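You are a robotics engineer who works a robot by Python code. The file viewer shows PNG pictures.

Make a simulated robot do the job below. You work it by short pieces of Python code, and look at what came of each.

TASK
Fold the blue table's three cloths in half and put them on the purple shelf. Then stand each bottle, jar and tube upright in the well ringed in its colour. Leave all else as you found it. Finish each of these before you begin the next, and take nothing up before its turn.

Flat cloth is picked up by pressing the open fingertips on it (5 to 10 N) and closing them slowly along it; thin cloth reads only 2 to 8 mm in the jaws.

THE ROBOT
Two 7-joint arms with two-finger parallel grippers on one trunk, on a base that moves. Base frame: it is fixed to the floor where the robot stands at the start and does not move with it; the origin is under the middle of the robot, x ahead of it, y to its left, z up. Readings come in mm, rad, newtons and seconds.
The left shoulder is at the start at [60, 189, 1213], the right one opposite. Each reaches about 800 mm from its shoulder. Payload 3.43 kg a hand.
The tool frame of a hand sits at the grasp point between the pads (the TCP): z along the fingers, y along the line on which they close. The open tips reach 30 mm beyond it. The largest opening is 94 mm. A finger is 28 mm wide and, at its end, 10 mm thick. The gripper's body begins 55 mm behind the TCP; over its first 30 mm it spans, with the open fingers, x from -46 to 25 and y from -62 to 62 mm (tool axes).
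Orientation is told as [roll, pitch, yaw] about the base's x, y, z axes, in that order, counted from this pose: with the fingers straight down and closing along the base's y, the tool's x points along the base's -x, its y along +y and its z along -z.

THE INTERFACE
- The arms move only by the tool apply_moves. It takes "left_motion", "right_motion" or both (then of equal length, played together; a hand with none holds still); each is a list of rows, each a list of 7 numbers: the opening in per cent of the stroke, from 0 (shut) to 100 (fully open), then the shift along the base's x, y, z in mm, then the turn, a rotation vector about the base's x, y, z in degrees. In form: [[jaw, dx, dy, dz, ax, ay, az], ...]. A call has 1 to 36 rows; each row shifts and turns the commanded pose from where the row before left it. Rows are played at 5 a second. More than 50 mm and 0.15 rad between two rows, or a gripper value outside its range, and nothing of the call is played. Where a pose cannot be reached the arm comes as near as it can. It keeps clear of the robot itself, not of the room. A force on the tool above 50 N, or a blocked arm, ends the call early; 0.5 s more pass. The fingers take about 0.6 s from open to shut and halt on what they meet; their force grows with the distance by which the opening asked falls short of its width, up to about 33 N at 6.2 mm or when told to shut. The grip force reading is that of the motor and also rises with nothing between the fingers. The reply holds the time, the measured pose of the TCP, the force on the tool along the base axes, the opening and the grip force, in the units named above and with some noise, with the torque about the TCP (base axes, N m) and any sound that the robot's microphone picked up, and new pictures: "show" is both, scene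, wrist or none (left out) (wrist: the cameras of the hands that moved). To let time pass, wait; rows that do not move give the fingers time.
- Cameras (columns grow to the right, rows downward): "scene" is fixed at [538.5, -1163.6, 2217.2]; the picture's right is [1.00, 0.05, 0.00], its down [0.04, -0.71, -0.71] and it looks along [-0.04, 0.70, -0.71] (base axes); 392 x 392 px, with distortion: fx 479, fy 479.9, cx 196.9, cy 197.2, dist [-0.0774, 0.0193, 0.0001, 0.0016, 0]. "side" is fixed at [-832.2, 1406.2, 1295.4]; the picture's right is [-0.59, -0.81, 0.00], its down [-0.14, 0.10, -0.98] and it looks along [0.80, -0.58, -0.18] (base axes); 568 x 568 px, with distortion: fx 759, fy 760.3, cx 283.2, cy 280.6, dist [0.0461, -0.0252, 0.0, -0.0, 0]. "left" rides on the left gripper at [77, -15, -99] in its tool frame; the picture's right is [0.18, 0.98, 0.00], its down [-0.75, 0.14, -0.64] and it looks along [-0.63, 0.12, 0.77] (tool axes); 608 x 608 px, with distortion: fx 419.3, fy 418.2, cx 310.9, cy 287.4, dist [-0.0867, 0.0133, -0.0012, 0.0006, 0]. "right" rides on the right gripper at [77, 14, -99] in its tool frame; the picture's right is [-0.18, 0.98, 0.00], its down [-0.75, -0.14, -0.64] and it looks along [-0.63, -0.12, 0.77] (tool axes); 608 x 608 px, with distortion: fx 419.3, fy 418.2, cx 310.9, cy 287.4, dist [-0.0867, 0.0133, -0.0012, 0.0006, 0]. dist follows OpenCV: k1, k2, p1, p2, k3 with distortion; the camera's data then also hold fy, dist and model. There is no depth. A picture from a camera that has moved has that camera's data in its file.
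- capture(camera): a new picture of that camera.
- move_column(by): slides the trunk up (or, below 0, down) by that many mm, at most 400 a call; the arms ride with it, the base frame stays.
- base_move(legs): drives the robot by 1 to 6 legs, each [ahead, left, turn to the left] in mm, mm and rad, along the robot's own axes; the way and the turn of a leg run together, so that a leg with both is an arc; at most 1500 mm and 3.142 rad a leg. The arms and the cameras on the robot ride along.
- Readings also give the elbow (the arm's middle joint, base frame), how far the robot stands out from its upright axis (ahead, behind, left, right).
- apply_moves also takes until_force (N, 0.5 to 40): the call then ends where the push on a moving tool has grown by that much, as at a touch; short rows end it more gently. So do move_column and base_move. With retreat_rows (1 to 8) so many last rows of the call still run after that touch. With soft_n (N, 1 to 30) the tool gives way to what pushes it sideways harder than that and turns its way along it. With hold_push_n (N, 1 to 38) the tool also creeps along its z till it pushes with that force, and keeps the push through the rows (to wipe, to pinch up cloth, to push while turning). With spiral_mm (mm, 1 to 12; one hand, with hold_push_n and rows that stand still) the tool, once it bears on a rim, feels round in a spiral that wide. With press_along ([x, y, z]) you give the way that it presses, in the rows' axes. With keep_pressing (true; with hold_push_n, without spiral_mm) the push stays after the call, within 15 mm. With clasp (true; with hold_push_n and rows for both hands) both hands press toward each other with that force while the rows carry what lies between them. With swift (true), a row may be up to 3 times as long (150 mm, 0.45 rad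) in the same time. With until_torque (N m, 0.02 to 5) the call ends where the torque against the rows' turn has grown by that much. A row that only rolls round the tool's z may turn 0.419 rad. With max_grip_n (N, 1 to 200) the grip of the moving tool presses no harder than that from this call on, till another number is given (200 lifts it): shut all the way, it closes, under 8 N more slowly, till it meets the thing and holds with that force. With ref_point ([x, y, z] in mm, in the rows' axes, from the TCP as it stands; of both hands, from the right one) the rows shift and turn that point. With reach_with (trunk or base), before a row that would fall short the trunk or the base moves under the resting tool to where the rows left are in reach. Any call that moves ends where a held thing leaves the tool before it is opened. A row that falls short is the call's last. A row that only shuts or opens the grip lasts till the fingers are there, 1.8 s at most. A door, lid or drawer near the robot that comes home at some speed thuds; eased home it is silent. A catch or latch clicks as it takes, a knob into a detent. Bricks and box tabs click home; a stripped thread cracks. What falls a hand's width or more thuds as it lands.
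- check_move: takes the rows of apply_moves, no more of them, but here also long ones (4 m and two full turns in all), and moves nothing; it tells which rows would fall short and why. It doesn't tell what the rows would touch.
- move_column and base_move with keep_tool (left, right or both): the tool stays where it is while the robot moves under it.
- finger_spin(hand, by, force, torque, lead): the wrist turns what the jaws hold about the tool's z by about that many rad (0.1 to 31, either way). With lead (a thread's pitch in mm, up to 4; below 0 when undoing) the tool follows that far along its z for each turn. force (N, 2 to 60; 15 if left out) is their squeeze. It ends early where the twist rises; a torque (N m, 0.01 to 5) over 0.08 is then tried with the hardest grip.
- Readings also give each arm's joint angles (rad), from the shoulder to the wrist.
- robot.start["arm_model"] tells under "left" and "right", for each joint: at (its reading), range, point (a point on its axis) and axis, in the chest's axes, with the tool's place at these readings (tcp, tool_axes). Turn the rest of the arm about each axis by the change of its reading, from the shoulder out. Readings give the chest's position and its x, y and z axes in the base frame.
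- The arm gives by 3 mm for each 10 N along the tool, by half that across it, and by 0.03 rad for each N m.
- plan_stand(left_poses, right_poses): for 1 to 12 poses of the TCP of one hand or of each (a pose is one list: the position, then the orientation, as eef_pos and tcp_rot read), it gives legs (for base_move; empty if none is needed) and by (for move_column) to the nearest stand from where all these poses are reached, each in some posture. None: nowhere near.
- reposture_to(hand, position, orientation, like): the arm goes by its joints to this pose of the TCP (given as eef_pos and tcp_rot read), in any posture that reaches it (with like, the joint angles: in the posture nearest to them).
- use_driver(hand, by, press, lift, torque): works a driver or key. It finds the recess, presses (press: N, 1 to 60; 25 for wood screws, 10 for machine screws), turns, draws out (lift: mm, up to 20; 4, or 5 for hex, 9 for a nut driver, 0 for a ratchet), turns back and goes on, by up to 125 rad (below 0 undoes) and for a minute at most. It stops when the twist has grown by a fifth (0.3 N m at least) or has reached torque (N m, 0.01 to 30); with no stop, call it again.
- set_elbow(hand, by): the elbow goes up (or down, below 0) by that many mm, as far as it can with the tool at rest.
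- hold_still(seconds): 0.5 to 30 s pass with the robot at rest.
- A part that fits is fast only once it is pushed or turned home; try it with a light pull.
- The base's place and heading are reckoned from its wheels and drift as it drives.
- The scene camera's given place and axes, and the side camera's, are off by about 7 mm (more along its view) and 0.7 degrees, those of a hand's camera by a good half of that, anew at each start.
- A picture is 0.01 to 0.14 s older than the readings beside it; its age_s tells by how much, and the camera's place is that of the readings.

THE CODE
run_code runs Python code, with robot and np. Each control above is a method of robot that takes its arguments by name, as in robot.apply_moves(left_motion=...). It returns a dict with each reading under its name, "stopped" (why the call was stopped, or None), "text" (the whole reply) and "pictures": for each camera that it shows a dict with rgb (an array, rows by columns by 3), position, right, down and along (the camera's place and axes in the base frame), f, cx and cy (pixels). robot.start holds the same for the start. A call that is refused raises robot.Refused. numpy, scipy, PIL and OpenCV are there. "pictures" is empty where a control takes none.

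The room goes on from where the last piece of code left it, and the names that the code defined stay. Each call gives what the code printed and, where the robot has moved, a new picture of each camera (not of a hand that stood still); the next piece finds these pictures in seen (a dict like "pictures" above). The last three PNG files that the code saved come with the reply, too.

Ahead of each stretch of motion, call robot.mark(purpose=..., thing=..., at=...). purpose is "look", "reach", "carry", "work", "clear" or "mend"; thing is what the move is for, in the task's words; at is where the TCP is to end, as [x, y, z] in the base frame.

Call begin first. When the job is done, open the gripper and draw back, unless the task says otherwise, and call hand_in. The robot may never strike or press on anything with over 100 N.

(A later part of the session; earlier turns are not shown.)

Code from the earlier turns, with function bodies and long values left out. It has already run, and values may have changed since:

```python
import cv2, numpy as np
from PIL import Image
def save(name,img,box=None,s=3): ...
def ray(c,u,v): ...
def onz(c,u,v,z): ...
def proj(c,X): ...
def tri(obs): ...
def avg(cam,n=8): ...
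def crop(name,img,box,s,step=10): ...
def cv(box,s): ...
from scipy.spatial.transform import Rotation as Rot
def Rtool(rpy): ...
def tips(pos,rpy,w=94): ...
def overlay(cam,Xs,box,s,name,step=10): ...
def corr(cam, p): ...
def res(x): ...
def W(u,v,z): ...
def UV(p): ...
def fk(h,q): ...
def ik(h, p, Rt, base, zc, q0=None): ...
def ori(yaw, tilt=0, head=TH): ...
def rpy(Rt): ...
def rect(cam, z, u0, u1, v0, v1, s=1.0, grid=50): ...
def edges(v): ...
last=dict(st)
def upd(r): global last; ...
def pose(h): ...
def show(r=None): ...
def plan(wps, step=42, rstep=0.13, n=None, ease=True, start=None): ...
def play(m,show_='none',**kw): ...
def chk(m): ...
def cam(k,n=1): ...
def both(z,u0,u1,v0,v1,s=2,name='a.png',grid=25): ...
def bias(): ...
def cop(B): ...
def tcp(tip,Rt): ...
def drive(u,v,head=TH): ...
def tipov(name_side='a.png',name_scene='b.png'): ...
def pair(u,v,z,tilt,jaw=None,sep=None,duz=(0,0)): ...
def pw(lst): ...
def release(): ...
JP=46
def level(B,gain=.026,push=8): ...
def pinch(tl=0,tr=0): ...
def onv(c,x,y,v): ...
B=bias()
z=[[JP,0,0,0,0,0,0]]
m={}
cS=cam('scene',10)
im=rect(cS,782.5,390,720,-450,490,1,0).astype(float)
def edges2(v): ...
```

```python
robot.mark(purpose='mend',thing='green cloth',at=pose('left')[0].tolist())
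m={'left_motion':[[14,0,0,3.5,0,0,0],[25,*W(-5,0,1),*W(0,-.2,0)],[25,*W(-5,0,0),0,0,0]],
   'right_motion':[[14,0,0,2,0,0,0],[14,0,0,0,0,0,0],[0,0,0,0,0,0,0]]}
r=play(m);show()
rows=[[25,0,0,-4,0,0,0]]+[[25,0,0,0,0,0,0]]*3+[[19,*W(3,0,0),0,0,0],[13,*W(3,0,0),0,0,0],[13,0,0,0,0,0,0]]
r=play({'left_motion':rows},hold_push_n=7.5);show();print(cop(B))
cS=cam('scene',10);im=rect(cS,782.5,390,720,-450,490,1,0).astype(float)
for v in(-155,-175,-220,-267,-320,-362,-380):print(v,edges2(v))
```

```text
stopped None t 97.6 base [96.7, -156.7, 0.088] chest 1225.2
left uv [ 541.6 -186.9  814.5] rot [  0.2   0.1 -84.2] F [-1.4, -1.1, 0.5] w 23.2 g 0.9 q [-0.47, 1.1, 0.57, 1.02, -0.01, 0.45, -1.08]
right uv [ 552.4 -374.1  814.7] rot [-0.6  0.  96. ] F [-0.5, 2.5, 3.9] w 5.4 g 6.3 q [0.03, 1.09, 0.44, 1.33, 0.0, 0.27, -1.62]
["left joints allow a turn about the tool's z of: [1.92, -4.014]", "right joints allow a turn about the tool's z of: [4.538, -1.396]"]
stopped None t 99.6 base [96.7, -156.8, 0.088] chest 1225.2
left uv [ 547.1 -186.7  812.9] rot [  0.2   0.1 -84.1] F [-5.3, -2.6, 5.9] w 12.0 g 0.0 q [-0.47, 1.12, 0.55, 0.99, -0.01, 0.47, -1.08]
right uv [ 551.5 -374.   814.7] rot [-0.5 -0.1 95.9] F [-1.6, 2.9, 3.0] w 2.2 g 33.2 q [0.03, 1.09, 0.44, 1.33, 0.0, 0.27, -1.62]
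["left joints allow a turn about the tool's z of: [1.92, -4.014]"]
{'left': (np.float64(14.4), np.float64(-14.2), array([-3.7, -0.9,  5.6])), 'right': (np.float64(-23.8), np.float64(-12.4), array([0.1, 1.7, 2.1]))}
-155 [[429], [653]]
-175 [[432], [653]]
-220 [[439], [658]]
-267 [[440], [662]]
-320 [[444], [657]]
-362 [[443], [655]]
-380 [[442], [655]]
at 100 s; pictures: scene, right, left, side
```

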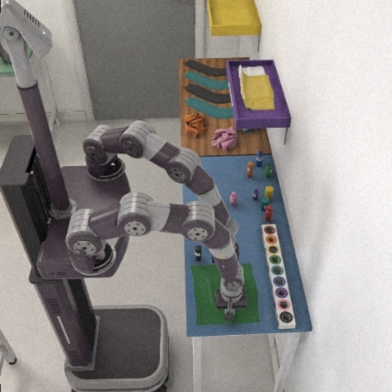

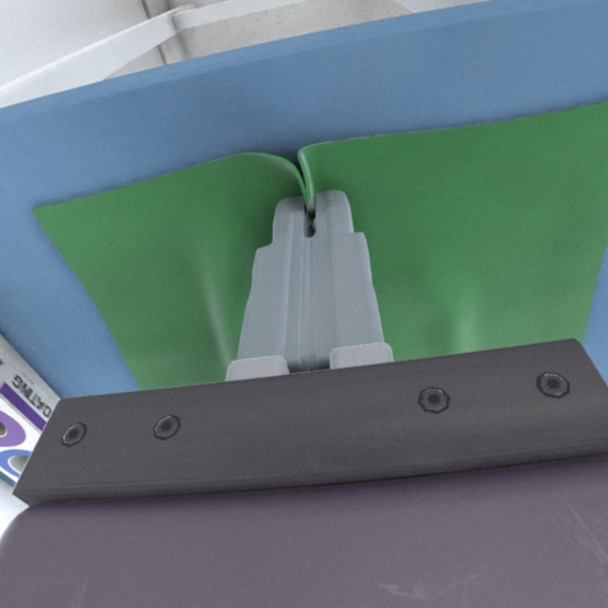

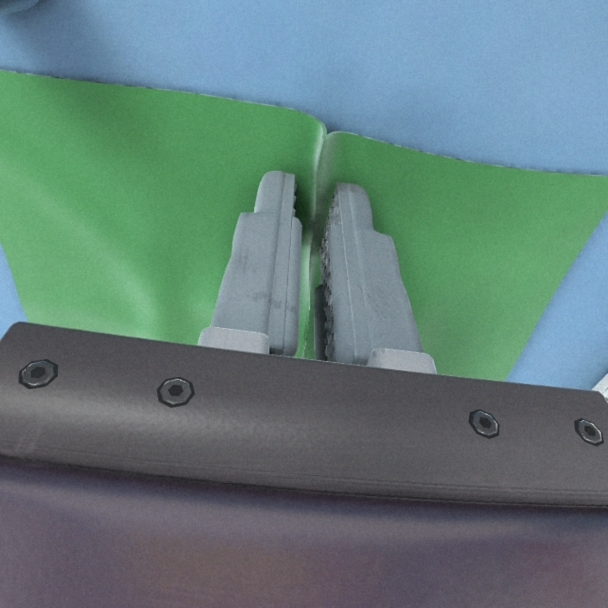

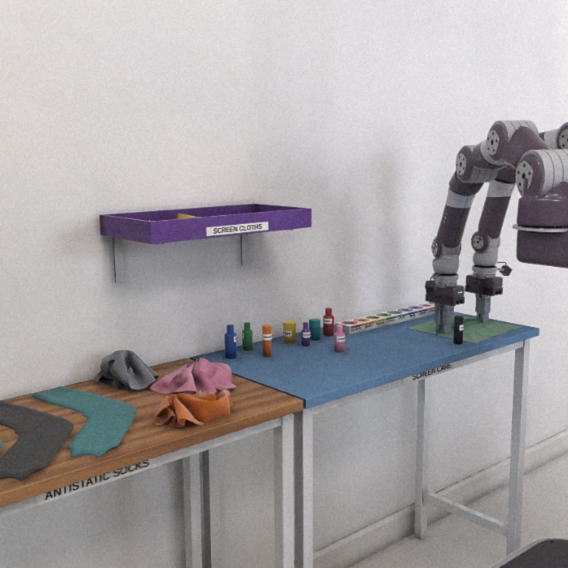

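```python
r=play({'left_motion':[[13,0,0,3.5,*W(0,-.8,0)],[27,*W(-7,0,.5),*W(0,-.8,0)]]})
rows=[[27,0,0,-3,0,0,0]]+[[27,0,0,0,0,0,0]]*3+[[21,*W(3,0,0),0,0,0],[15,*W(3,0,0),0,0,0],[10,*W(1.5,0,0),0,0,0],[10,0,0,0,0,0,0]]
r=play({'left_motion':rows},hold_push_n=7.5);show();print(cop(B))
cS=cam('scene',10);im=rect(cS,782.5,390,720,-450,490,1,0).astype(float)
for v in(-155,-175,-220,-267,-320,-362,-380):print(v,edges2(v))
both(782.5,400,720,-450,-100,name='b.png')
```

```text
stopped None t 102.5 base [96.6, -156.8, 0.088] chest 1225.2
left uv [ 546.  -186.5  813. ] rot [  1.7   0.2 -84.2] F [-5.8, -2.4, 5.9] w 8.6 g 1.3 q [-0.47, 1.1, 0.57, 1.01, -0.04, 0.43, -1.05]
right uv [ 551.5 -374.   814.7] rot [-0.5 -0.1 95.9] F [-1.7, 2.6, 3.5] w 2.2 g 32.6 q [0.03, 1.09, 0.44, 1.33, 0.0, 0.27, -1.62]
["left joints allow a turn about the tool's z of: [1.92, -4.014]"]
{'left': (np.float64(-6.2), np.float64(4.8), array([-4.2, -0.7,  5.6])), 'right': (np.float64(-10.8), np.float64(-15.1), array([-0.1,  1.4,  2.6]))}
-155 [[441], [650]]
-175 [[445], [651]]
-220 [[447], [657]]
-267 [[445], [662]]
-320 [[447], [657]]
-362 [[444], [655]]
-380 [[441], [655]]
at 103 s; pictures: scene, left, side, b.png
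```

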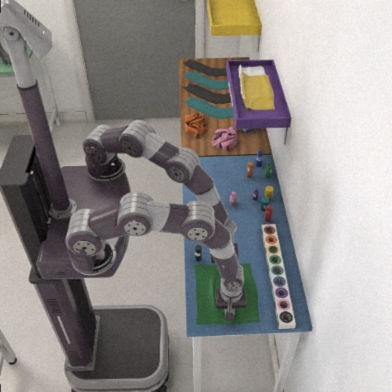

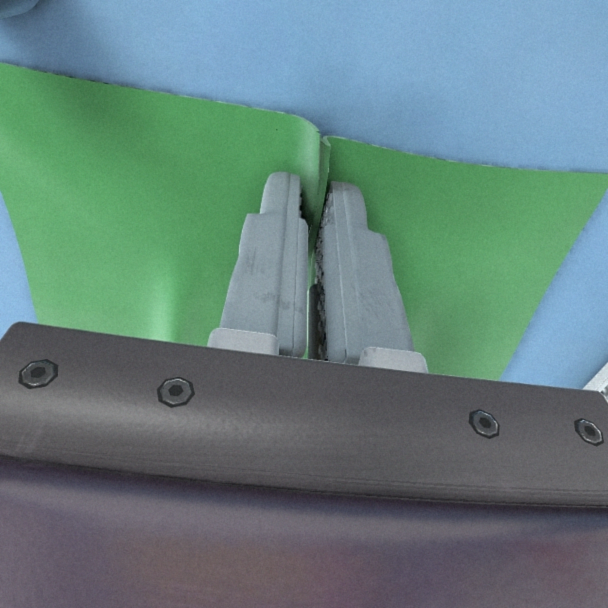

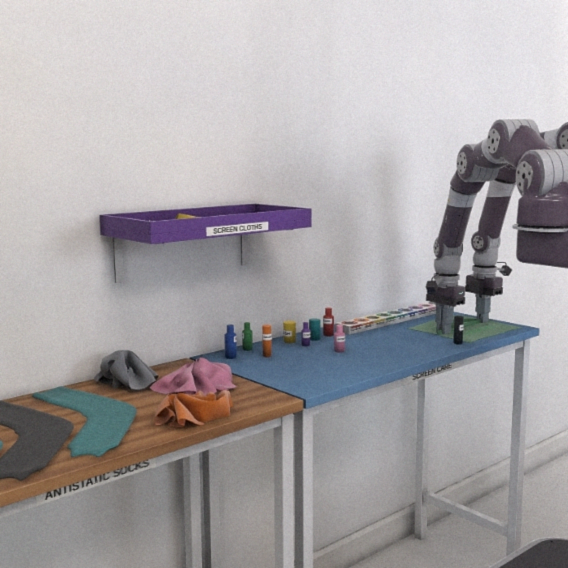

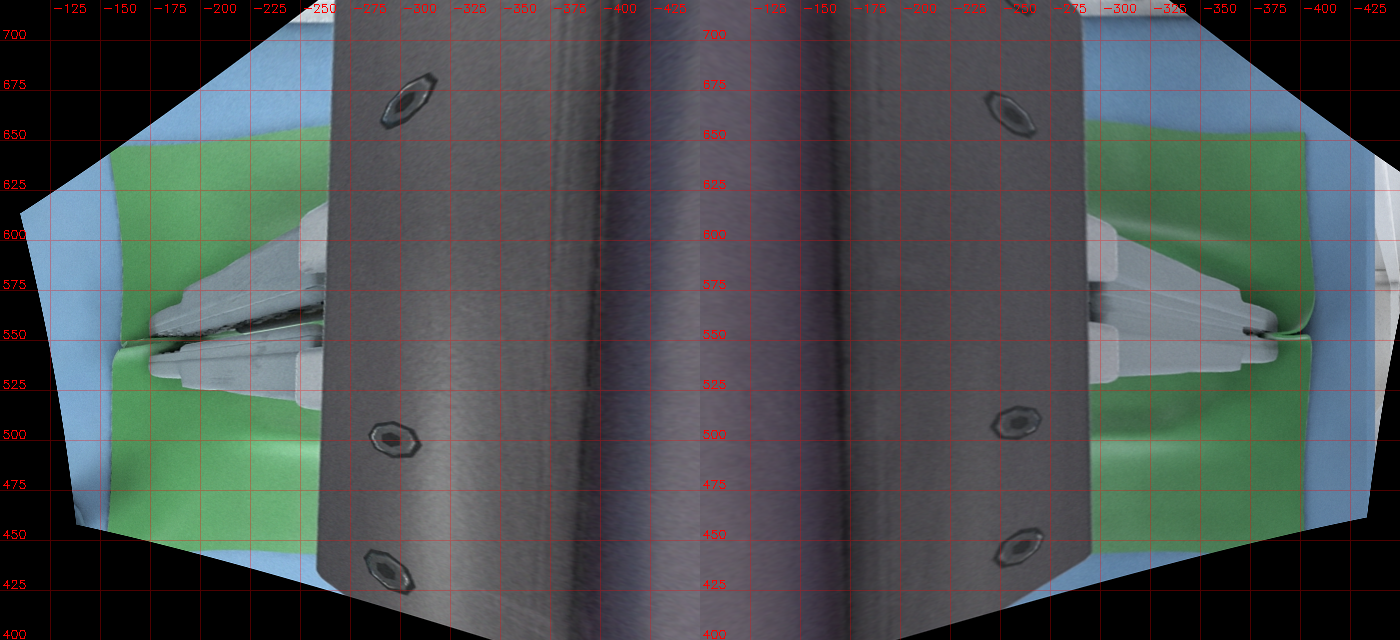

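```python
robot.mark(purpose='work',thing='green cloth',at=(pose('left')[0]+W(0,0,137)).tolist())
r=play({'left_motion':[[10,*W(-1,0,1.5),*W(0,1,0)],[0,0,0,0,0,0,0]]});show()
if last['left_gripper_width']<6:
    dz=[3,5,10,17,24,28,28,22]
    rl=[[0,*W(0,0,d),0,0,0] for d in dz]
    rr=[[0,*W(0,.5 if i<3 else 0,d),0,0,0] for i,d in enumerate(dz)]
    r=play({'left_motion':rl,'right_motion':rr});show();tipov()
```

```text
stopped None t 103.2 base [96.7, -156.7, 0.088] chest 1225.1
left uv [ 546.2 -186.4  813. ] rot [  1.   -0.2 -84.2] F [-2.8, -0.6, 3.0] w 3.2 g 19.5 q [-0.47, 1.11, 0.56, 1.01, -0.01, 0.44, -1.08]
right uv [ 551.6 -374.1  814.7] rot [-0.5  0.  95.9] F [-2.1, 2.1, 3.6] w 2.2 g 33.2 q [0.03, 1.09, 0.44, 1.33, 0.0, 0.27, -1.62]
["left joints allow a turn about the tool's z of: [1.92, -4.014]"]
stopped None t 105.9 base [96.7, -156.8, 0.088] chest 1225.1
left uv [ 547.2 -186.7  949.3] rot [  1.   -0.1 -84.2] F [-1.5, -1.2, 0.0] w 2.8 g 32.8 q [-0.47, 0.71, 0.57, 1.26, -0.01, 0.59, -1.08]
right uv [ 550.8 -372.8  950.9] rot [-0.6 -0.1 95.9] F [-1.3, 1.0, 1.0] w 2.2 g 33.3 q [0.03, 0.7, 0.41, 1.58, 0.0, 0.44, -1.62]
["left joints allow a turn about the tool's z of: [1.92, -4.014]", "right joints allow a turn about the tool's z of: [4.538, -1.396]"]
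at 107 s; pictures: scene, right, left, side, a.png, b.png
```

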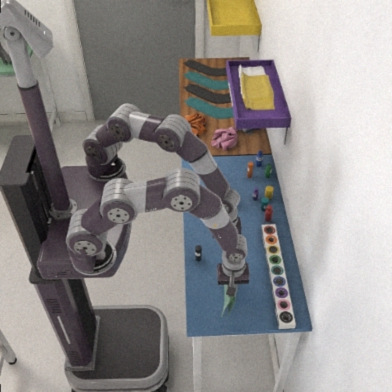

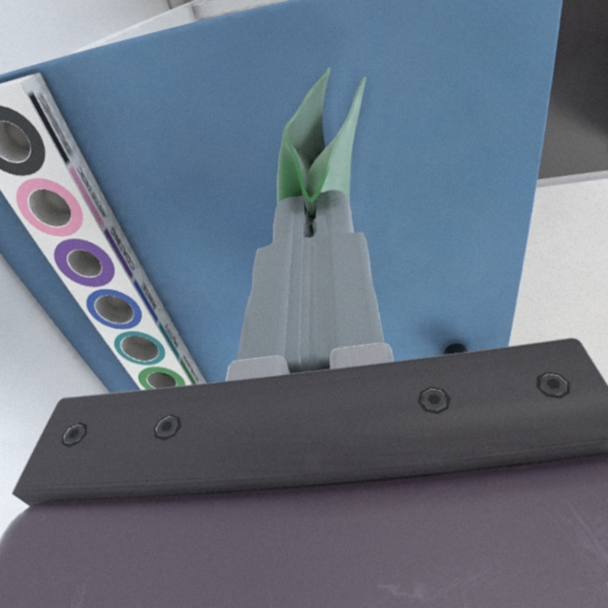

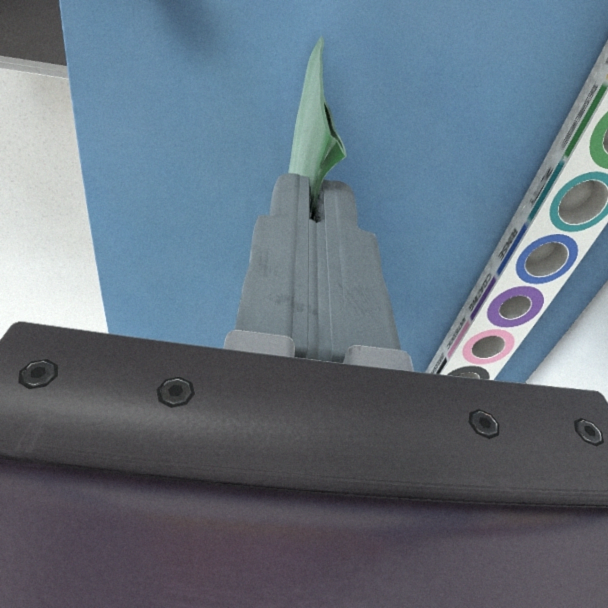

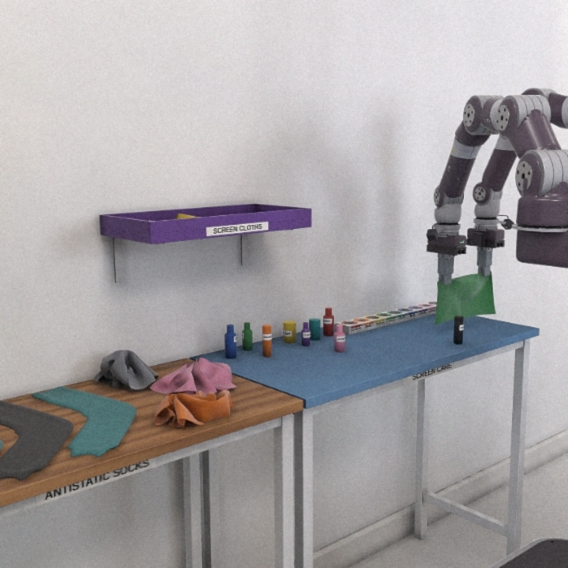

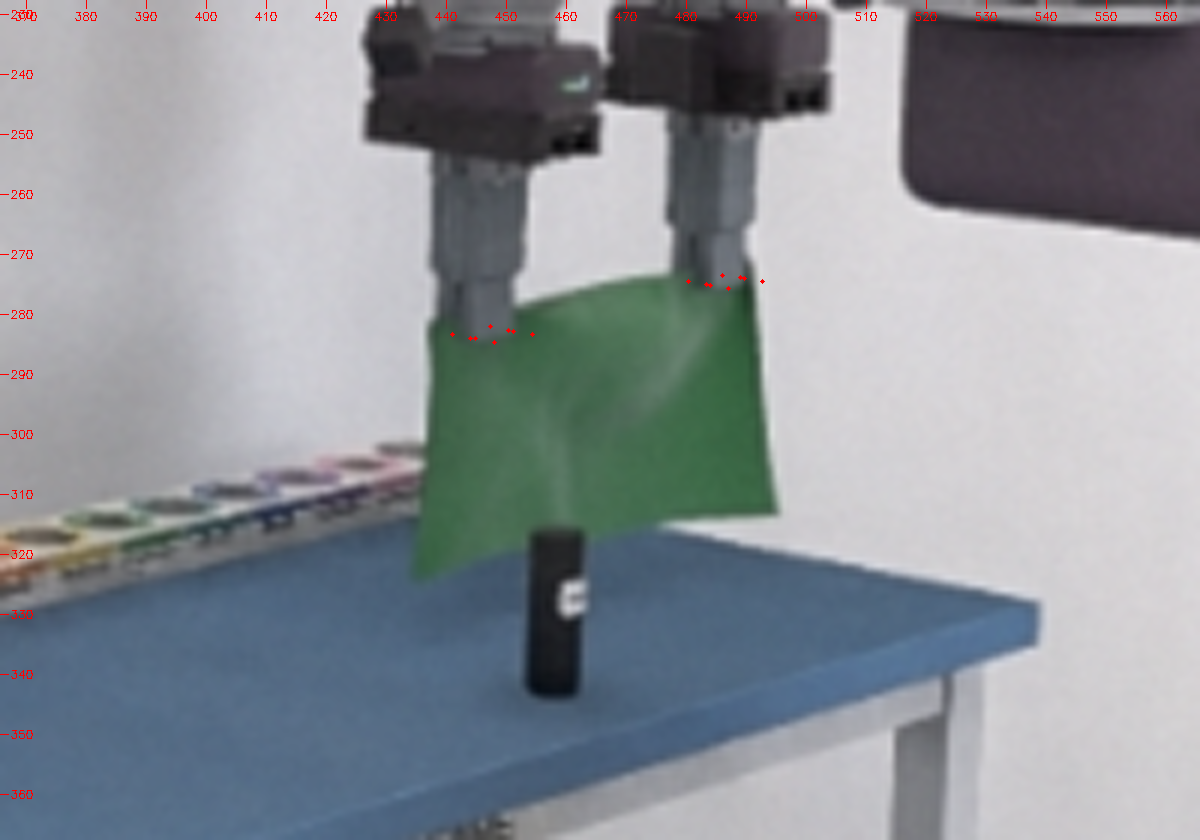

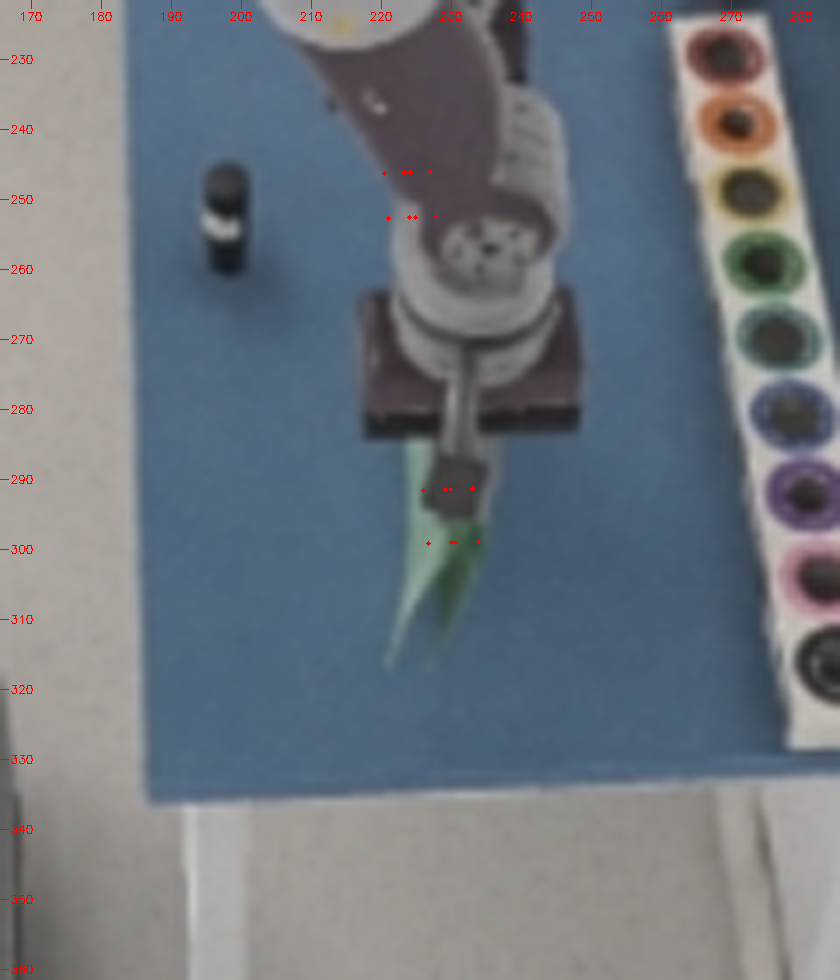

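```python
K2={h:cam(h,6) for h in('left','right')}
SEP=186.5
bx,by,bh=last['robot x, y, heading'];Rb=Rot.from_euler('z',bh).as_matrix()
RLc,RRc=ori(-90,38,bh),ori(90,38,bh)
pl=tcp(Rb@[500,25+SEP/2,1282]+[bx,by,0],RLc);pr=tcp(Rb@[500,25-SEP/2,1282]+[bx,by,0],RRc)
m=plan({'left':[(pl,RLc,0)],'right':[(pr,RRc,0)]},step=38)
chk(m)
robot.mark(purpose='carry',thing='green cloth',at=W(570,490,1305).tolist())
r=play(m);show()
if not r['stopped']:
    r=drive(85,375);show();print(UV([*r['robot x, y, heading'][:2],0]));tipov()
    both(1126,600,850,230,680,1.5,'c.png',25)
```

```text
13 rows: every row is in reach
stopped None t 110.6 base [96.7, -156.8, 0.088] chest 1220.5
left uv [ 562.2  -53.8 1304.8] rot [ 38.    0.1 -85.1] F [-1.5, -2.7, 0.7] w 2.8 g 33.1 q [-0.23, -0.22, 0.44, 1.69, -0.26, 0.6, -1.18]
right uv [ 561.2 -239.5 1305.6] rot [-37.7   0.2  95.1] F [-1.7, 1.5, 0.4] w 2.2 g 32.3 q [-0.39, -0.06, 0.23, 1.75, -0.41, 0.64, -0.92]
["left joints allow a turn about the tool's z of: [1.745, -4.189]", "right joints allow a turn about the tool's z of: [3.84, -2.094]"]
stopped None t 114.0 base [48.6, 391.5, 0.086] chest 1220.1
left uv [ 571.3  502.  1304.9] rot [ 38.    0.  -85.1] F [-1.4, -2.2, 0.4] w 2.8 g 32.9 q [-0.24, -0.22, 0.44, 1.69, -0.26, 0.6, -1.17]
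right uv [ 570.6  316.3 1306. ] rot [-37.8   0.3  95.1] F [-1.6, 2.0, 0.6] w 2.2 g 32.8 q [-0.39, -0.06, 0.23, 1.75, -0.4, 0.64, -0.92]
[]
[ 87.9147428  384.58446146   0.        ]
at 115 s; pictures: scene, right, left, side, a.png, b.png, c.png
```

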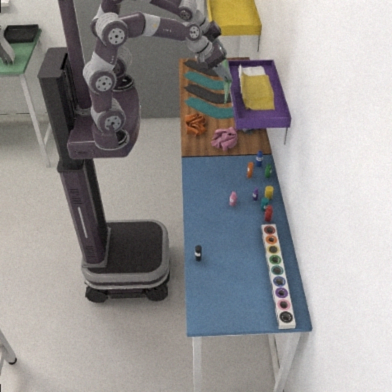

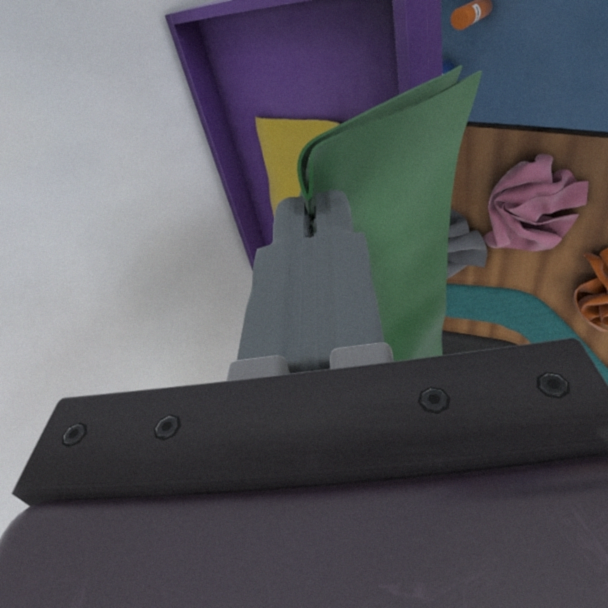

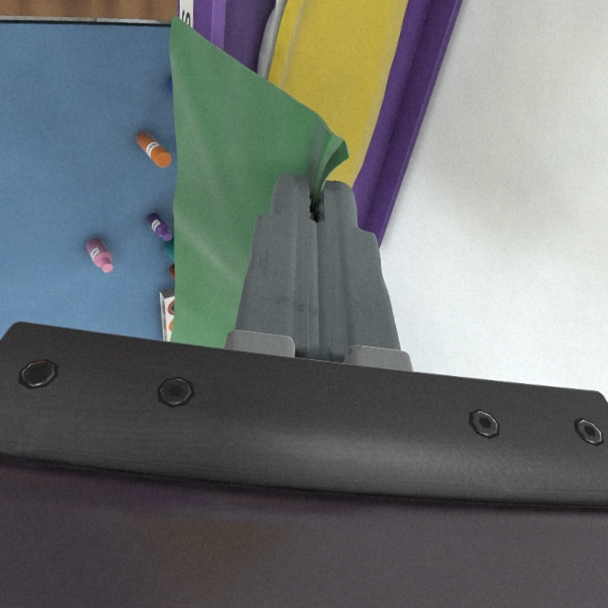

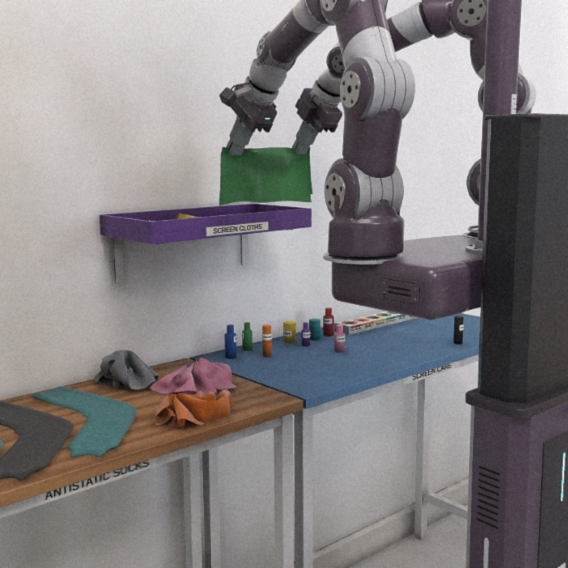

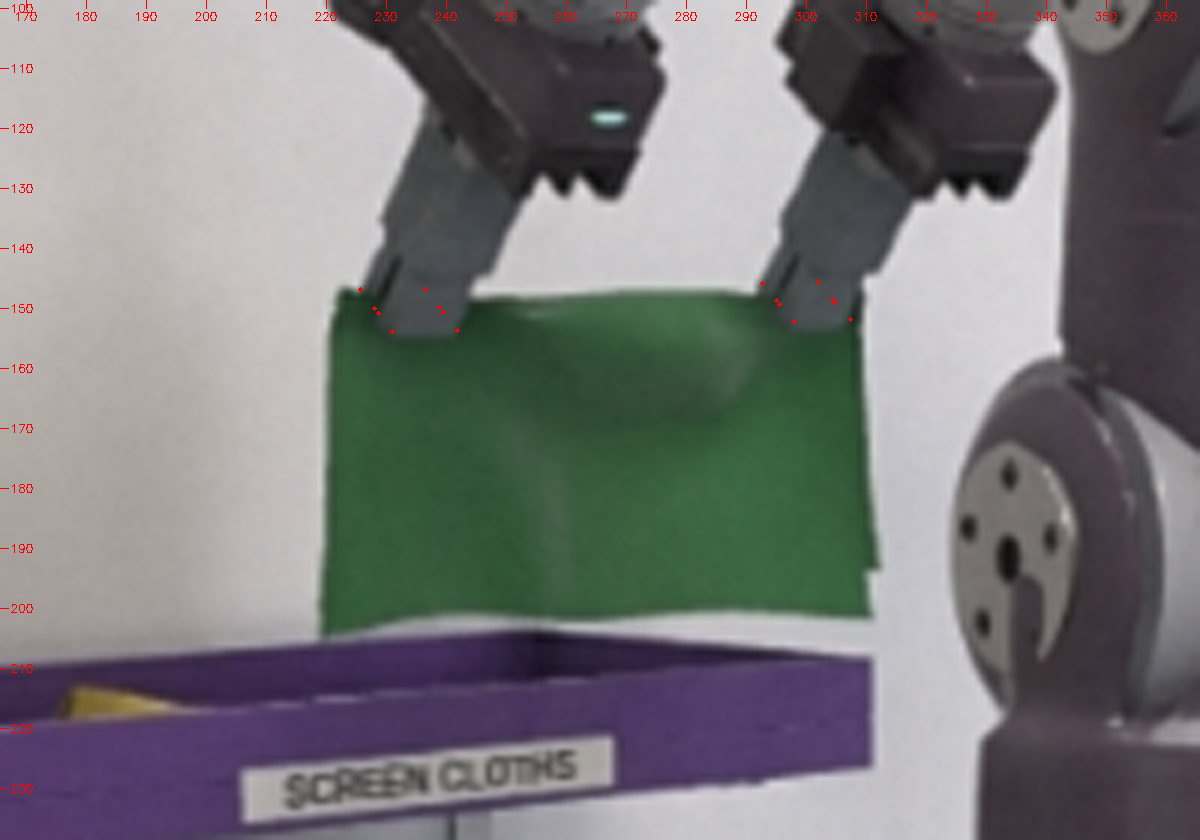

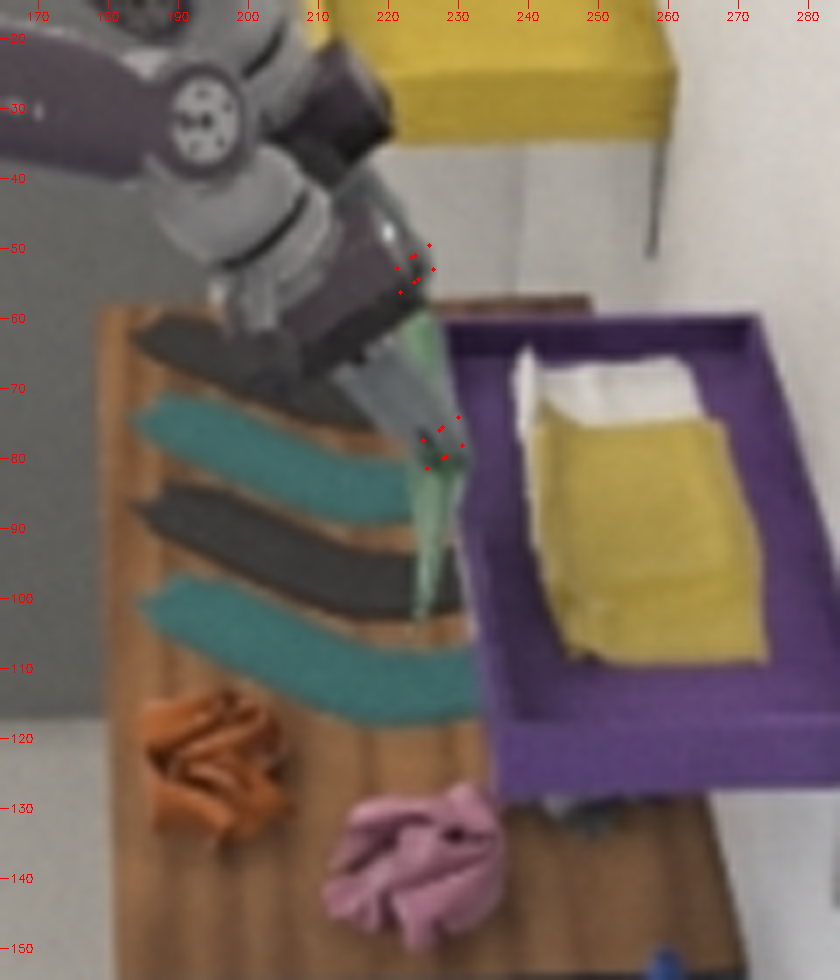

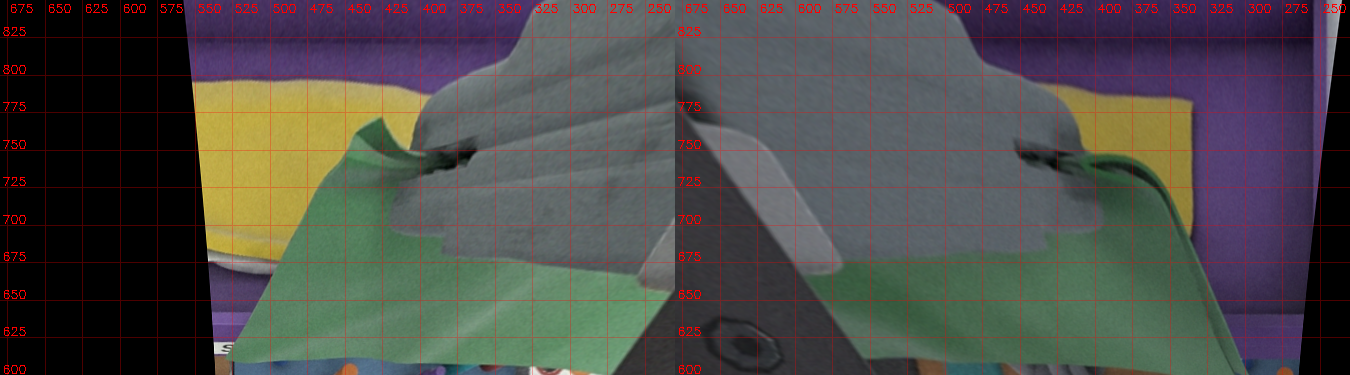

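```python
SEP=186.
v=402
m1=plan(pw([pair(700,v+2,1280,44,0),pair(778,v,1266,45),pair(795,v,1247,45)]),step=30)
m2=plan(pw([pair(790,v,1236,45),pair(777,v,1225,45),pair(753,v,1207,45),pair(727,v,1184,46),pair(700,v,1161,47),pair(683,v,1150,48)]),step=14,start={'left':pair(795,v,1247,45,0)[0],'right':pair(795,v,1247,45,0)[1]})
m={k:m1[k]+m2[k] for k in m1}
chk(m)
robot.mark(purpose='carry',thing='green cloth',at=pair(683,v,1150,48)[0][0].tolist())
r=play(m);show();tipov()
Image.fromarray(rect(cam('scene',6),1125,600,850,230,710,2.5)).save('c.png')
```

```text
23 rows: every row is in reach
stopped None t 120.2 base [50.6, 391.1, 0.093] chest 1215.1
left uv [ 661.2  492.5 1170.2] rot [ 47.8   0.  -84.2] F [-1.6, -2.9, 1.1] w 2.8 g 32.5 q [-0.21, -0.14, 1.07, 1.28, -0.96, 0.2, -0.46]
right uv [ 660.7  306.1 1169.3] rot [-48.    0.1  95.8] F [-1.5, 1.6, 0.3] w 2.2 g 32.6 q [-0.31, -0.04, 0.93, 1.34, -1.18, 0.24, -0.2]
["left joints allow a turn about the tool's z of: [3.665, -3.84]", "right joints allow a turn about the tool's z of: [3.84, -3.491]"]
at 120 s; pictures: scene, right, left, side, a.png, b.png, c.png
```

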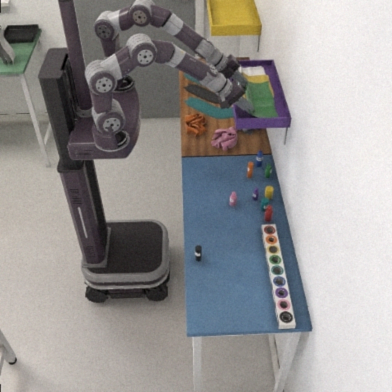

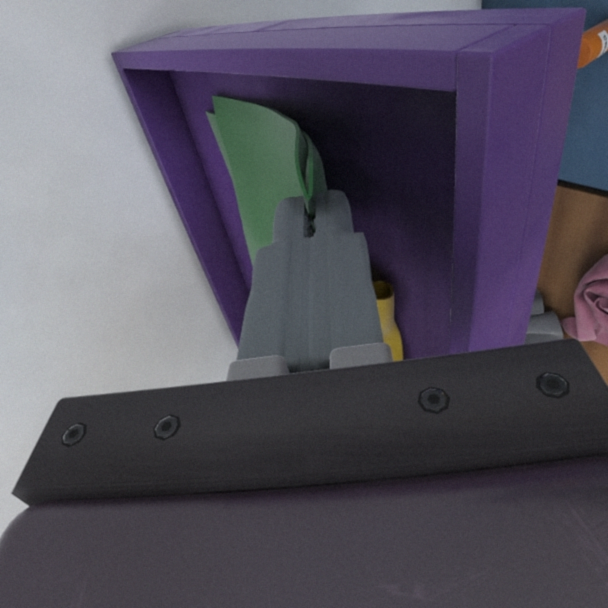

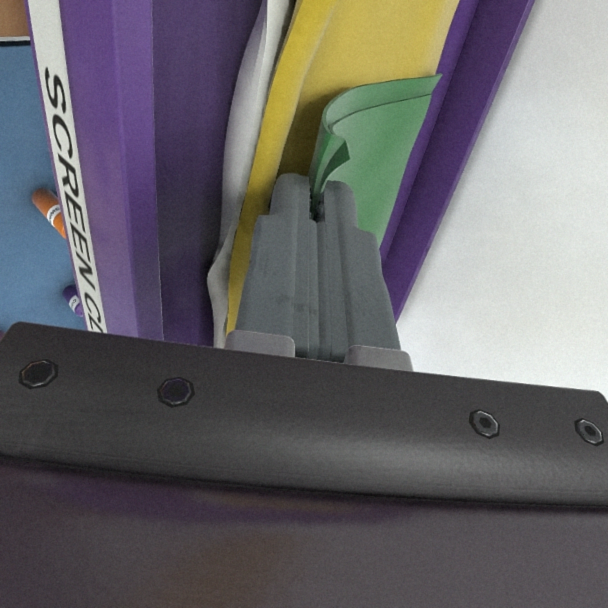

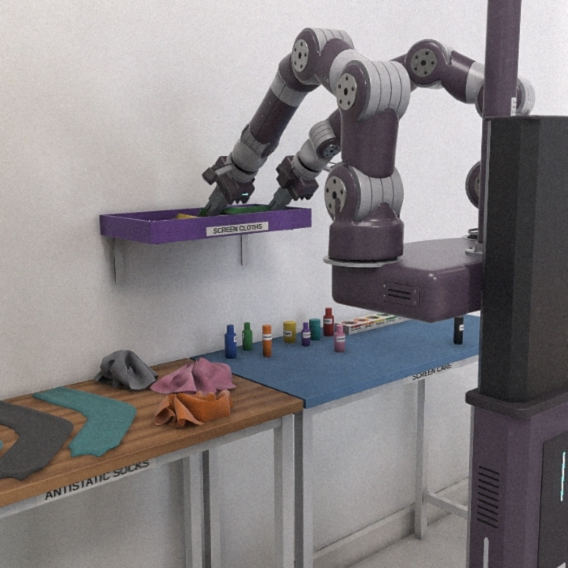

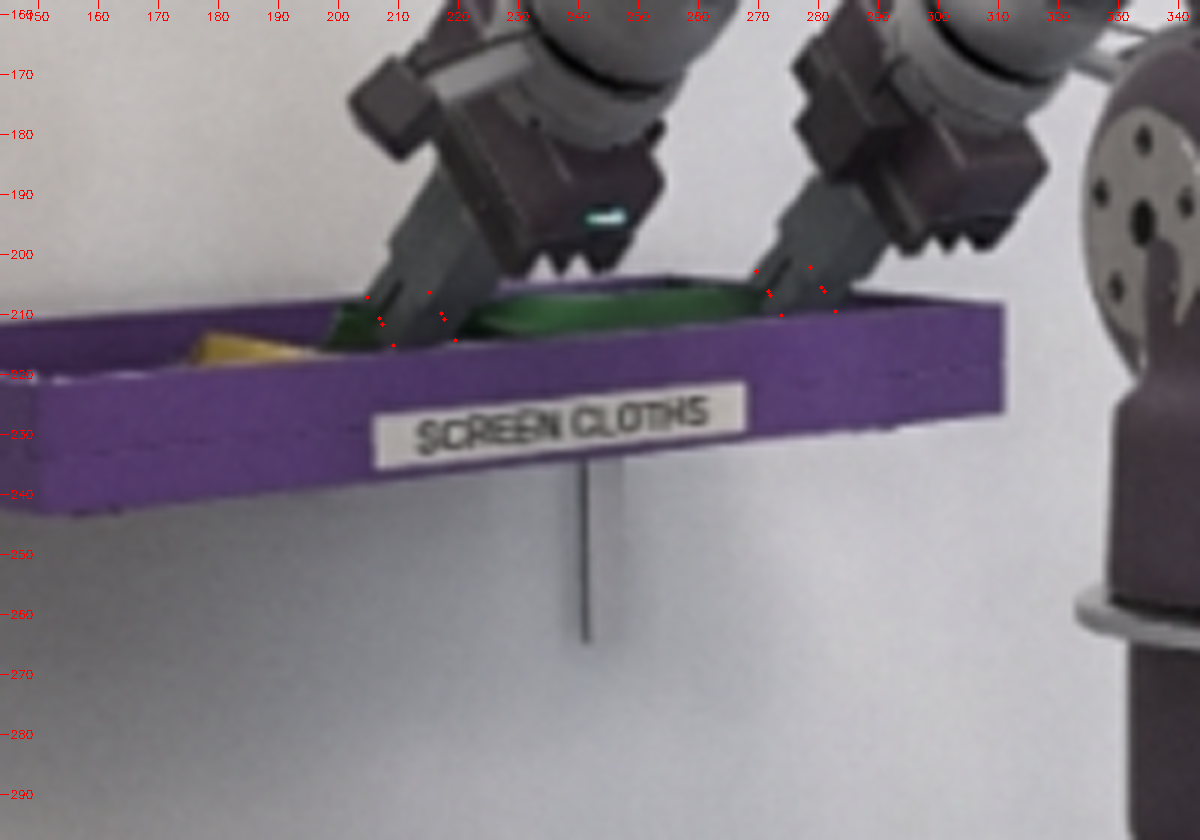

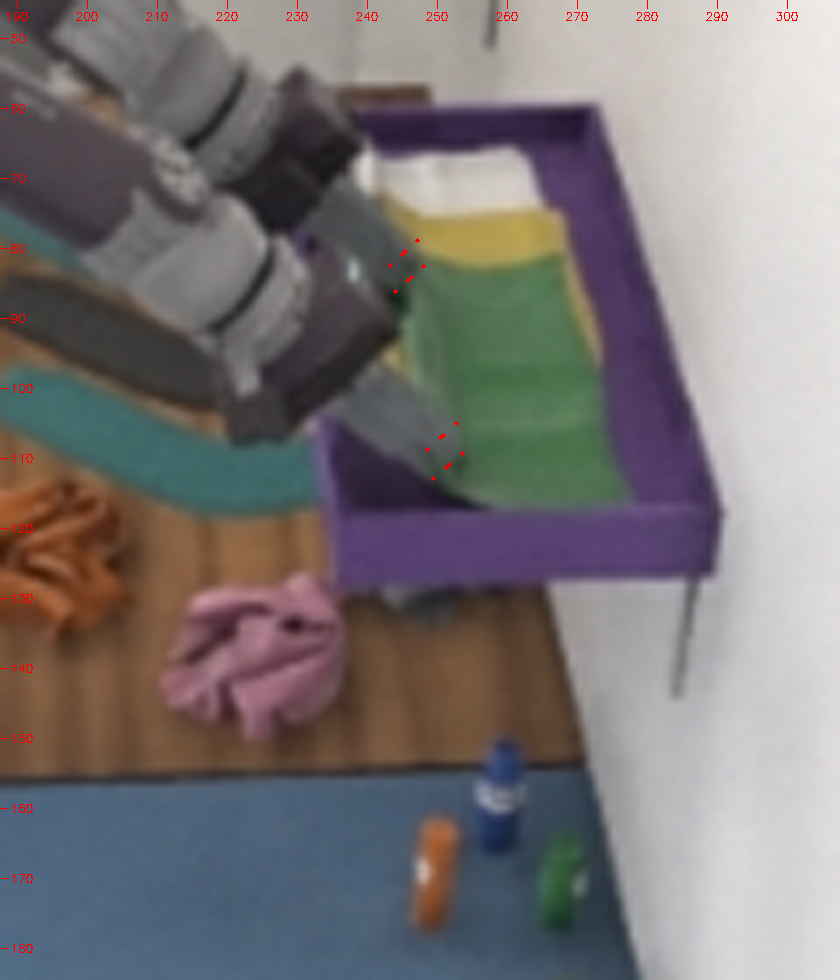

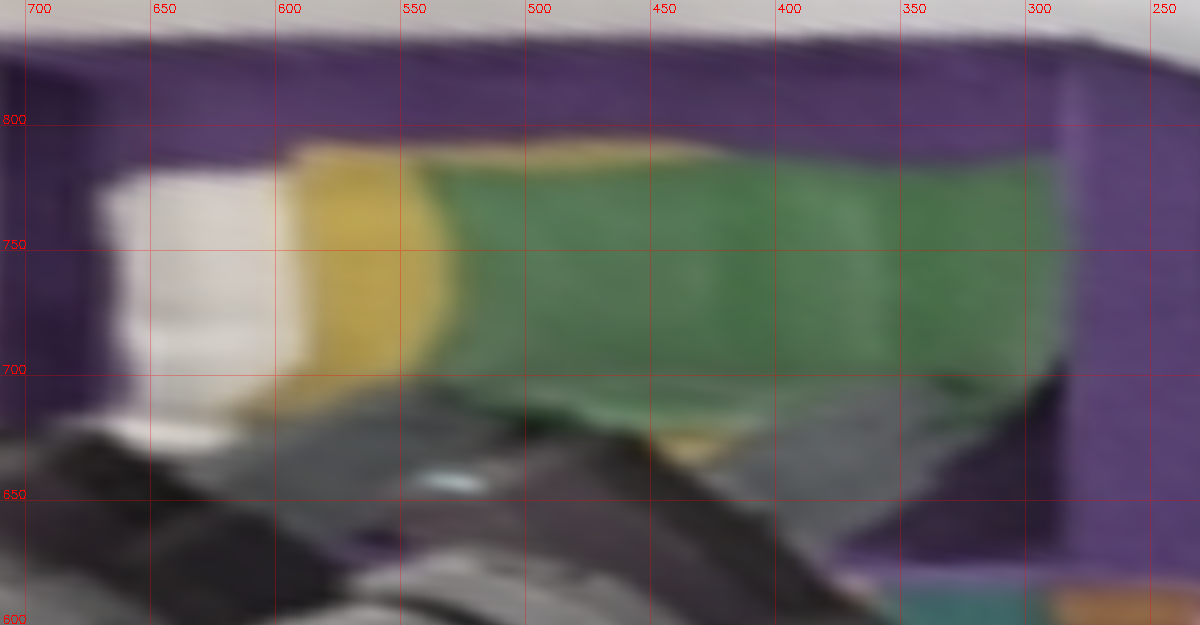

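```python
steps=[(0,-4,-3),(22,3,5),(22,-4,1),(22,-8,2),(22,-10,8),(22,-16,16),(22,-24,24)]
rows=[[j,*W(a_,0,b_),0,0,0] for j,a_,b_ in steps]
robot.mark(purpose='clear',thing='green cloth',at=(pose('left')[0]+W(-63,0,53)).tolist())
r=play({'left_motion':rows,'right_motion':rows});show()
both(1127,600,850,240,620,1.8,'a.png',25)
crop('b.png',cam('scene',16)['rgb'],(228,58,292,125),13,5)
crop('c.png',cam('side',8)['rgb'],(95,190,315,250),6,10)
```

```text
stopped None t 122.4 base [50.6, 391.1, 0.093] chest 1215.1
left uv [ 598.3  493.  1223.5] rot [ 48.2   0.  -84.2] F [-1.4, -2.7, 1.4] w 20.8 g 0.1 q [-0.26, -0.33, 0.86, 1.64, -0.95, 0.25, -0.45]
right uv [ 597.7  306.3 1222.5] rot [-48.    0.   95.8] F [-1.4, 1.7, 0.4] w 20.2 g 0.0 q [-0.37, -0.25, 0.8, 1.63, -1.04, 0.3, -0.3]
["left joints allow a turn about the tool's z of: [3.142, -3.491]", "right joints allow a turn about the tool's z of: [3.316, -3.142]"]
at 122 s; pictures: scene, right, left, side, a.png, b.png, c.png
```

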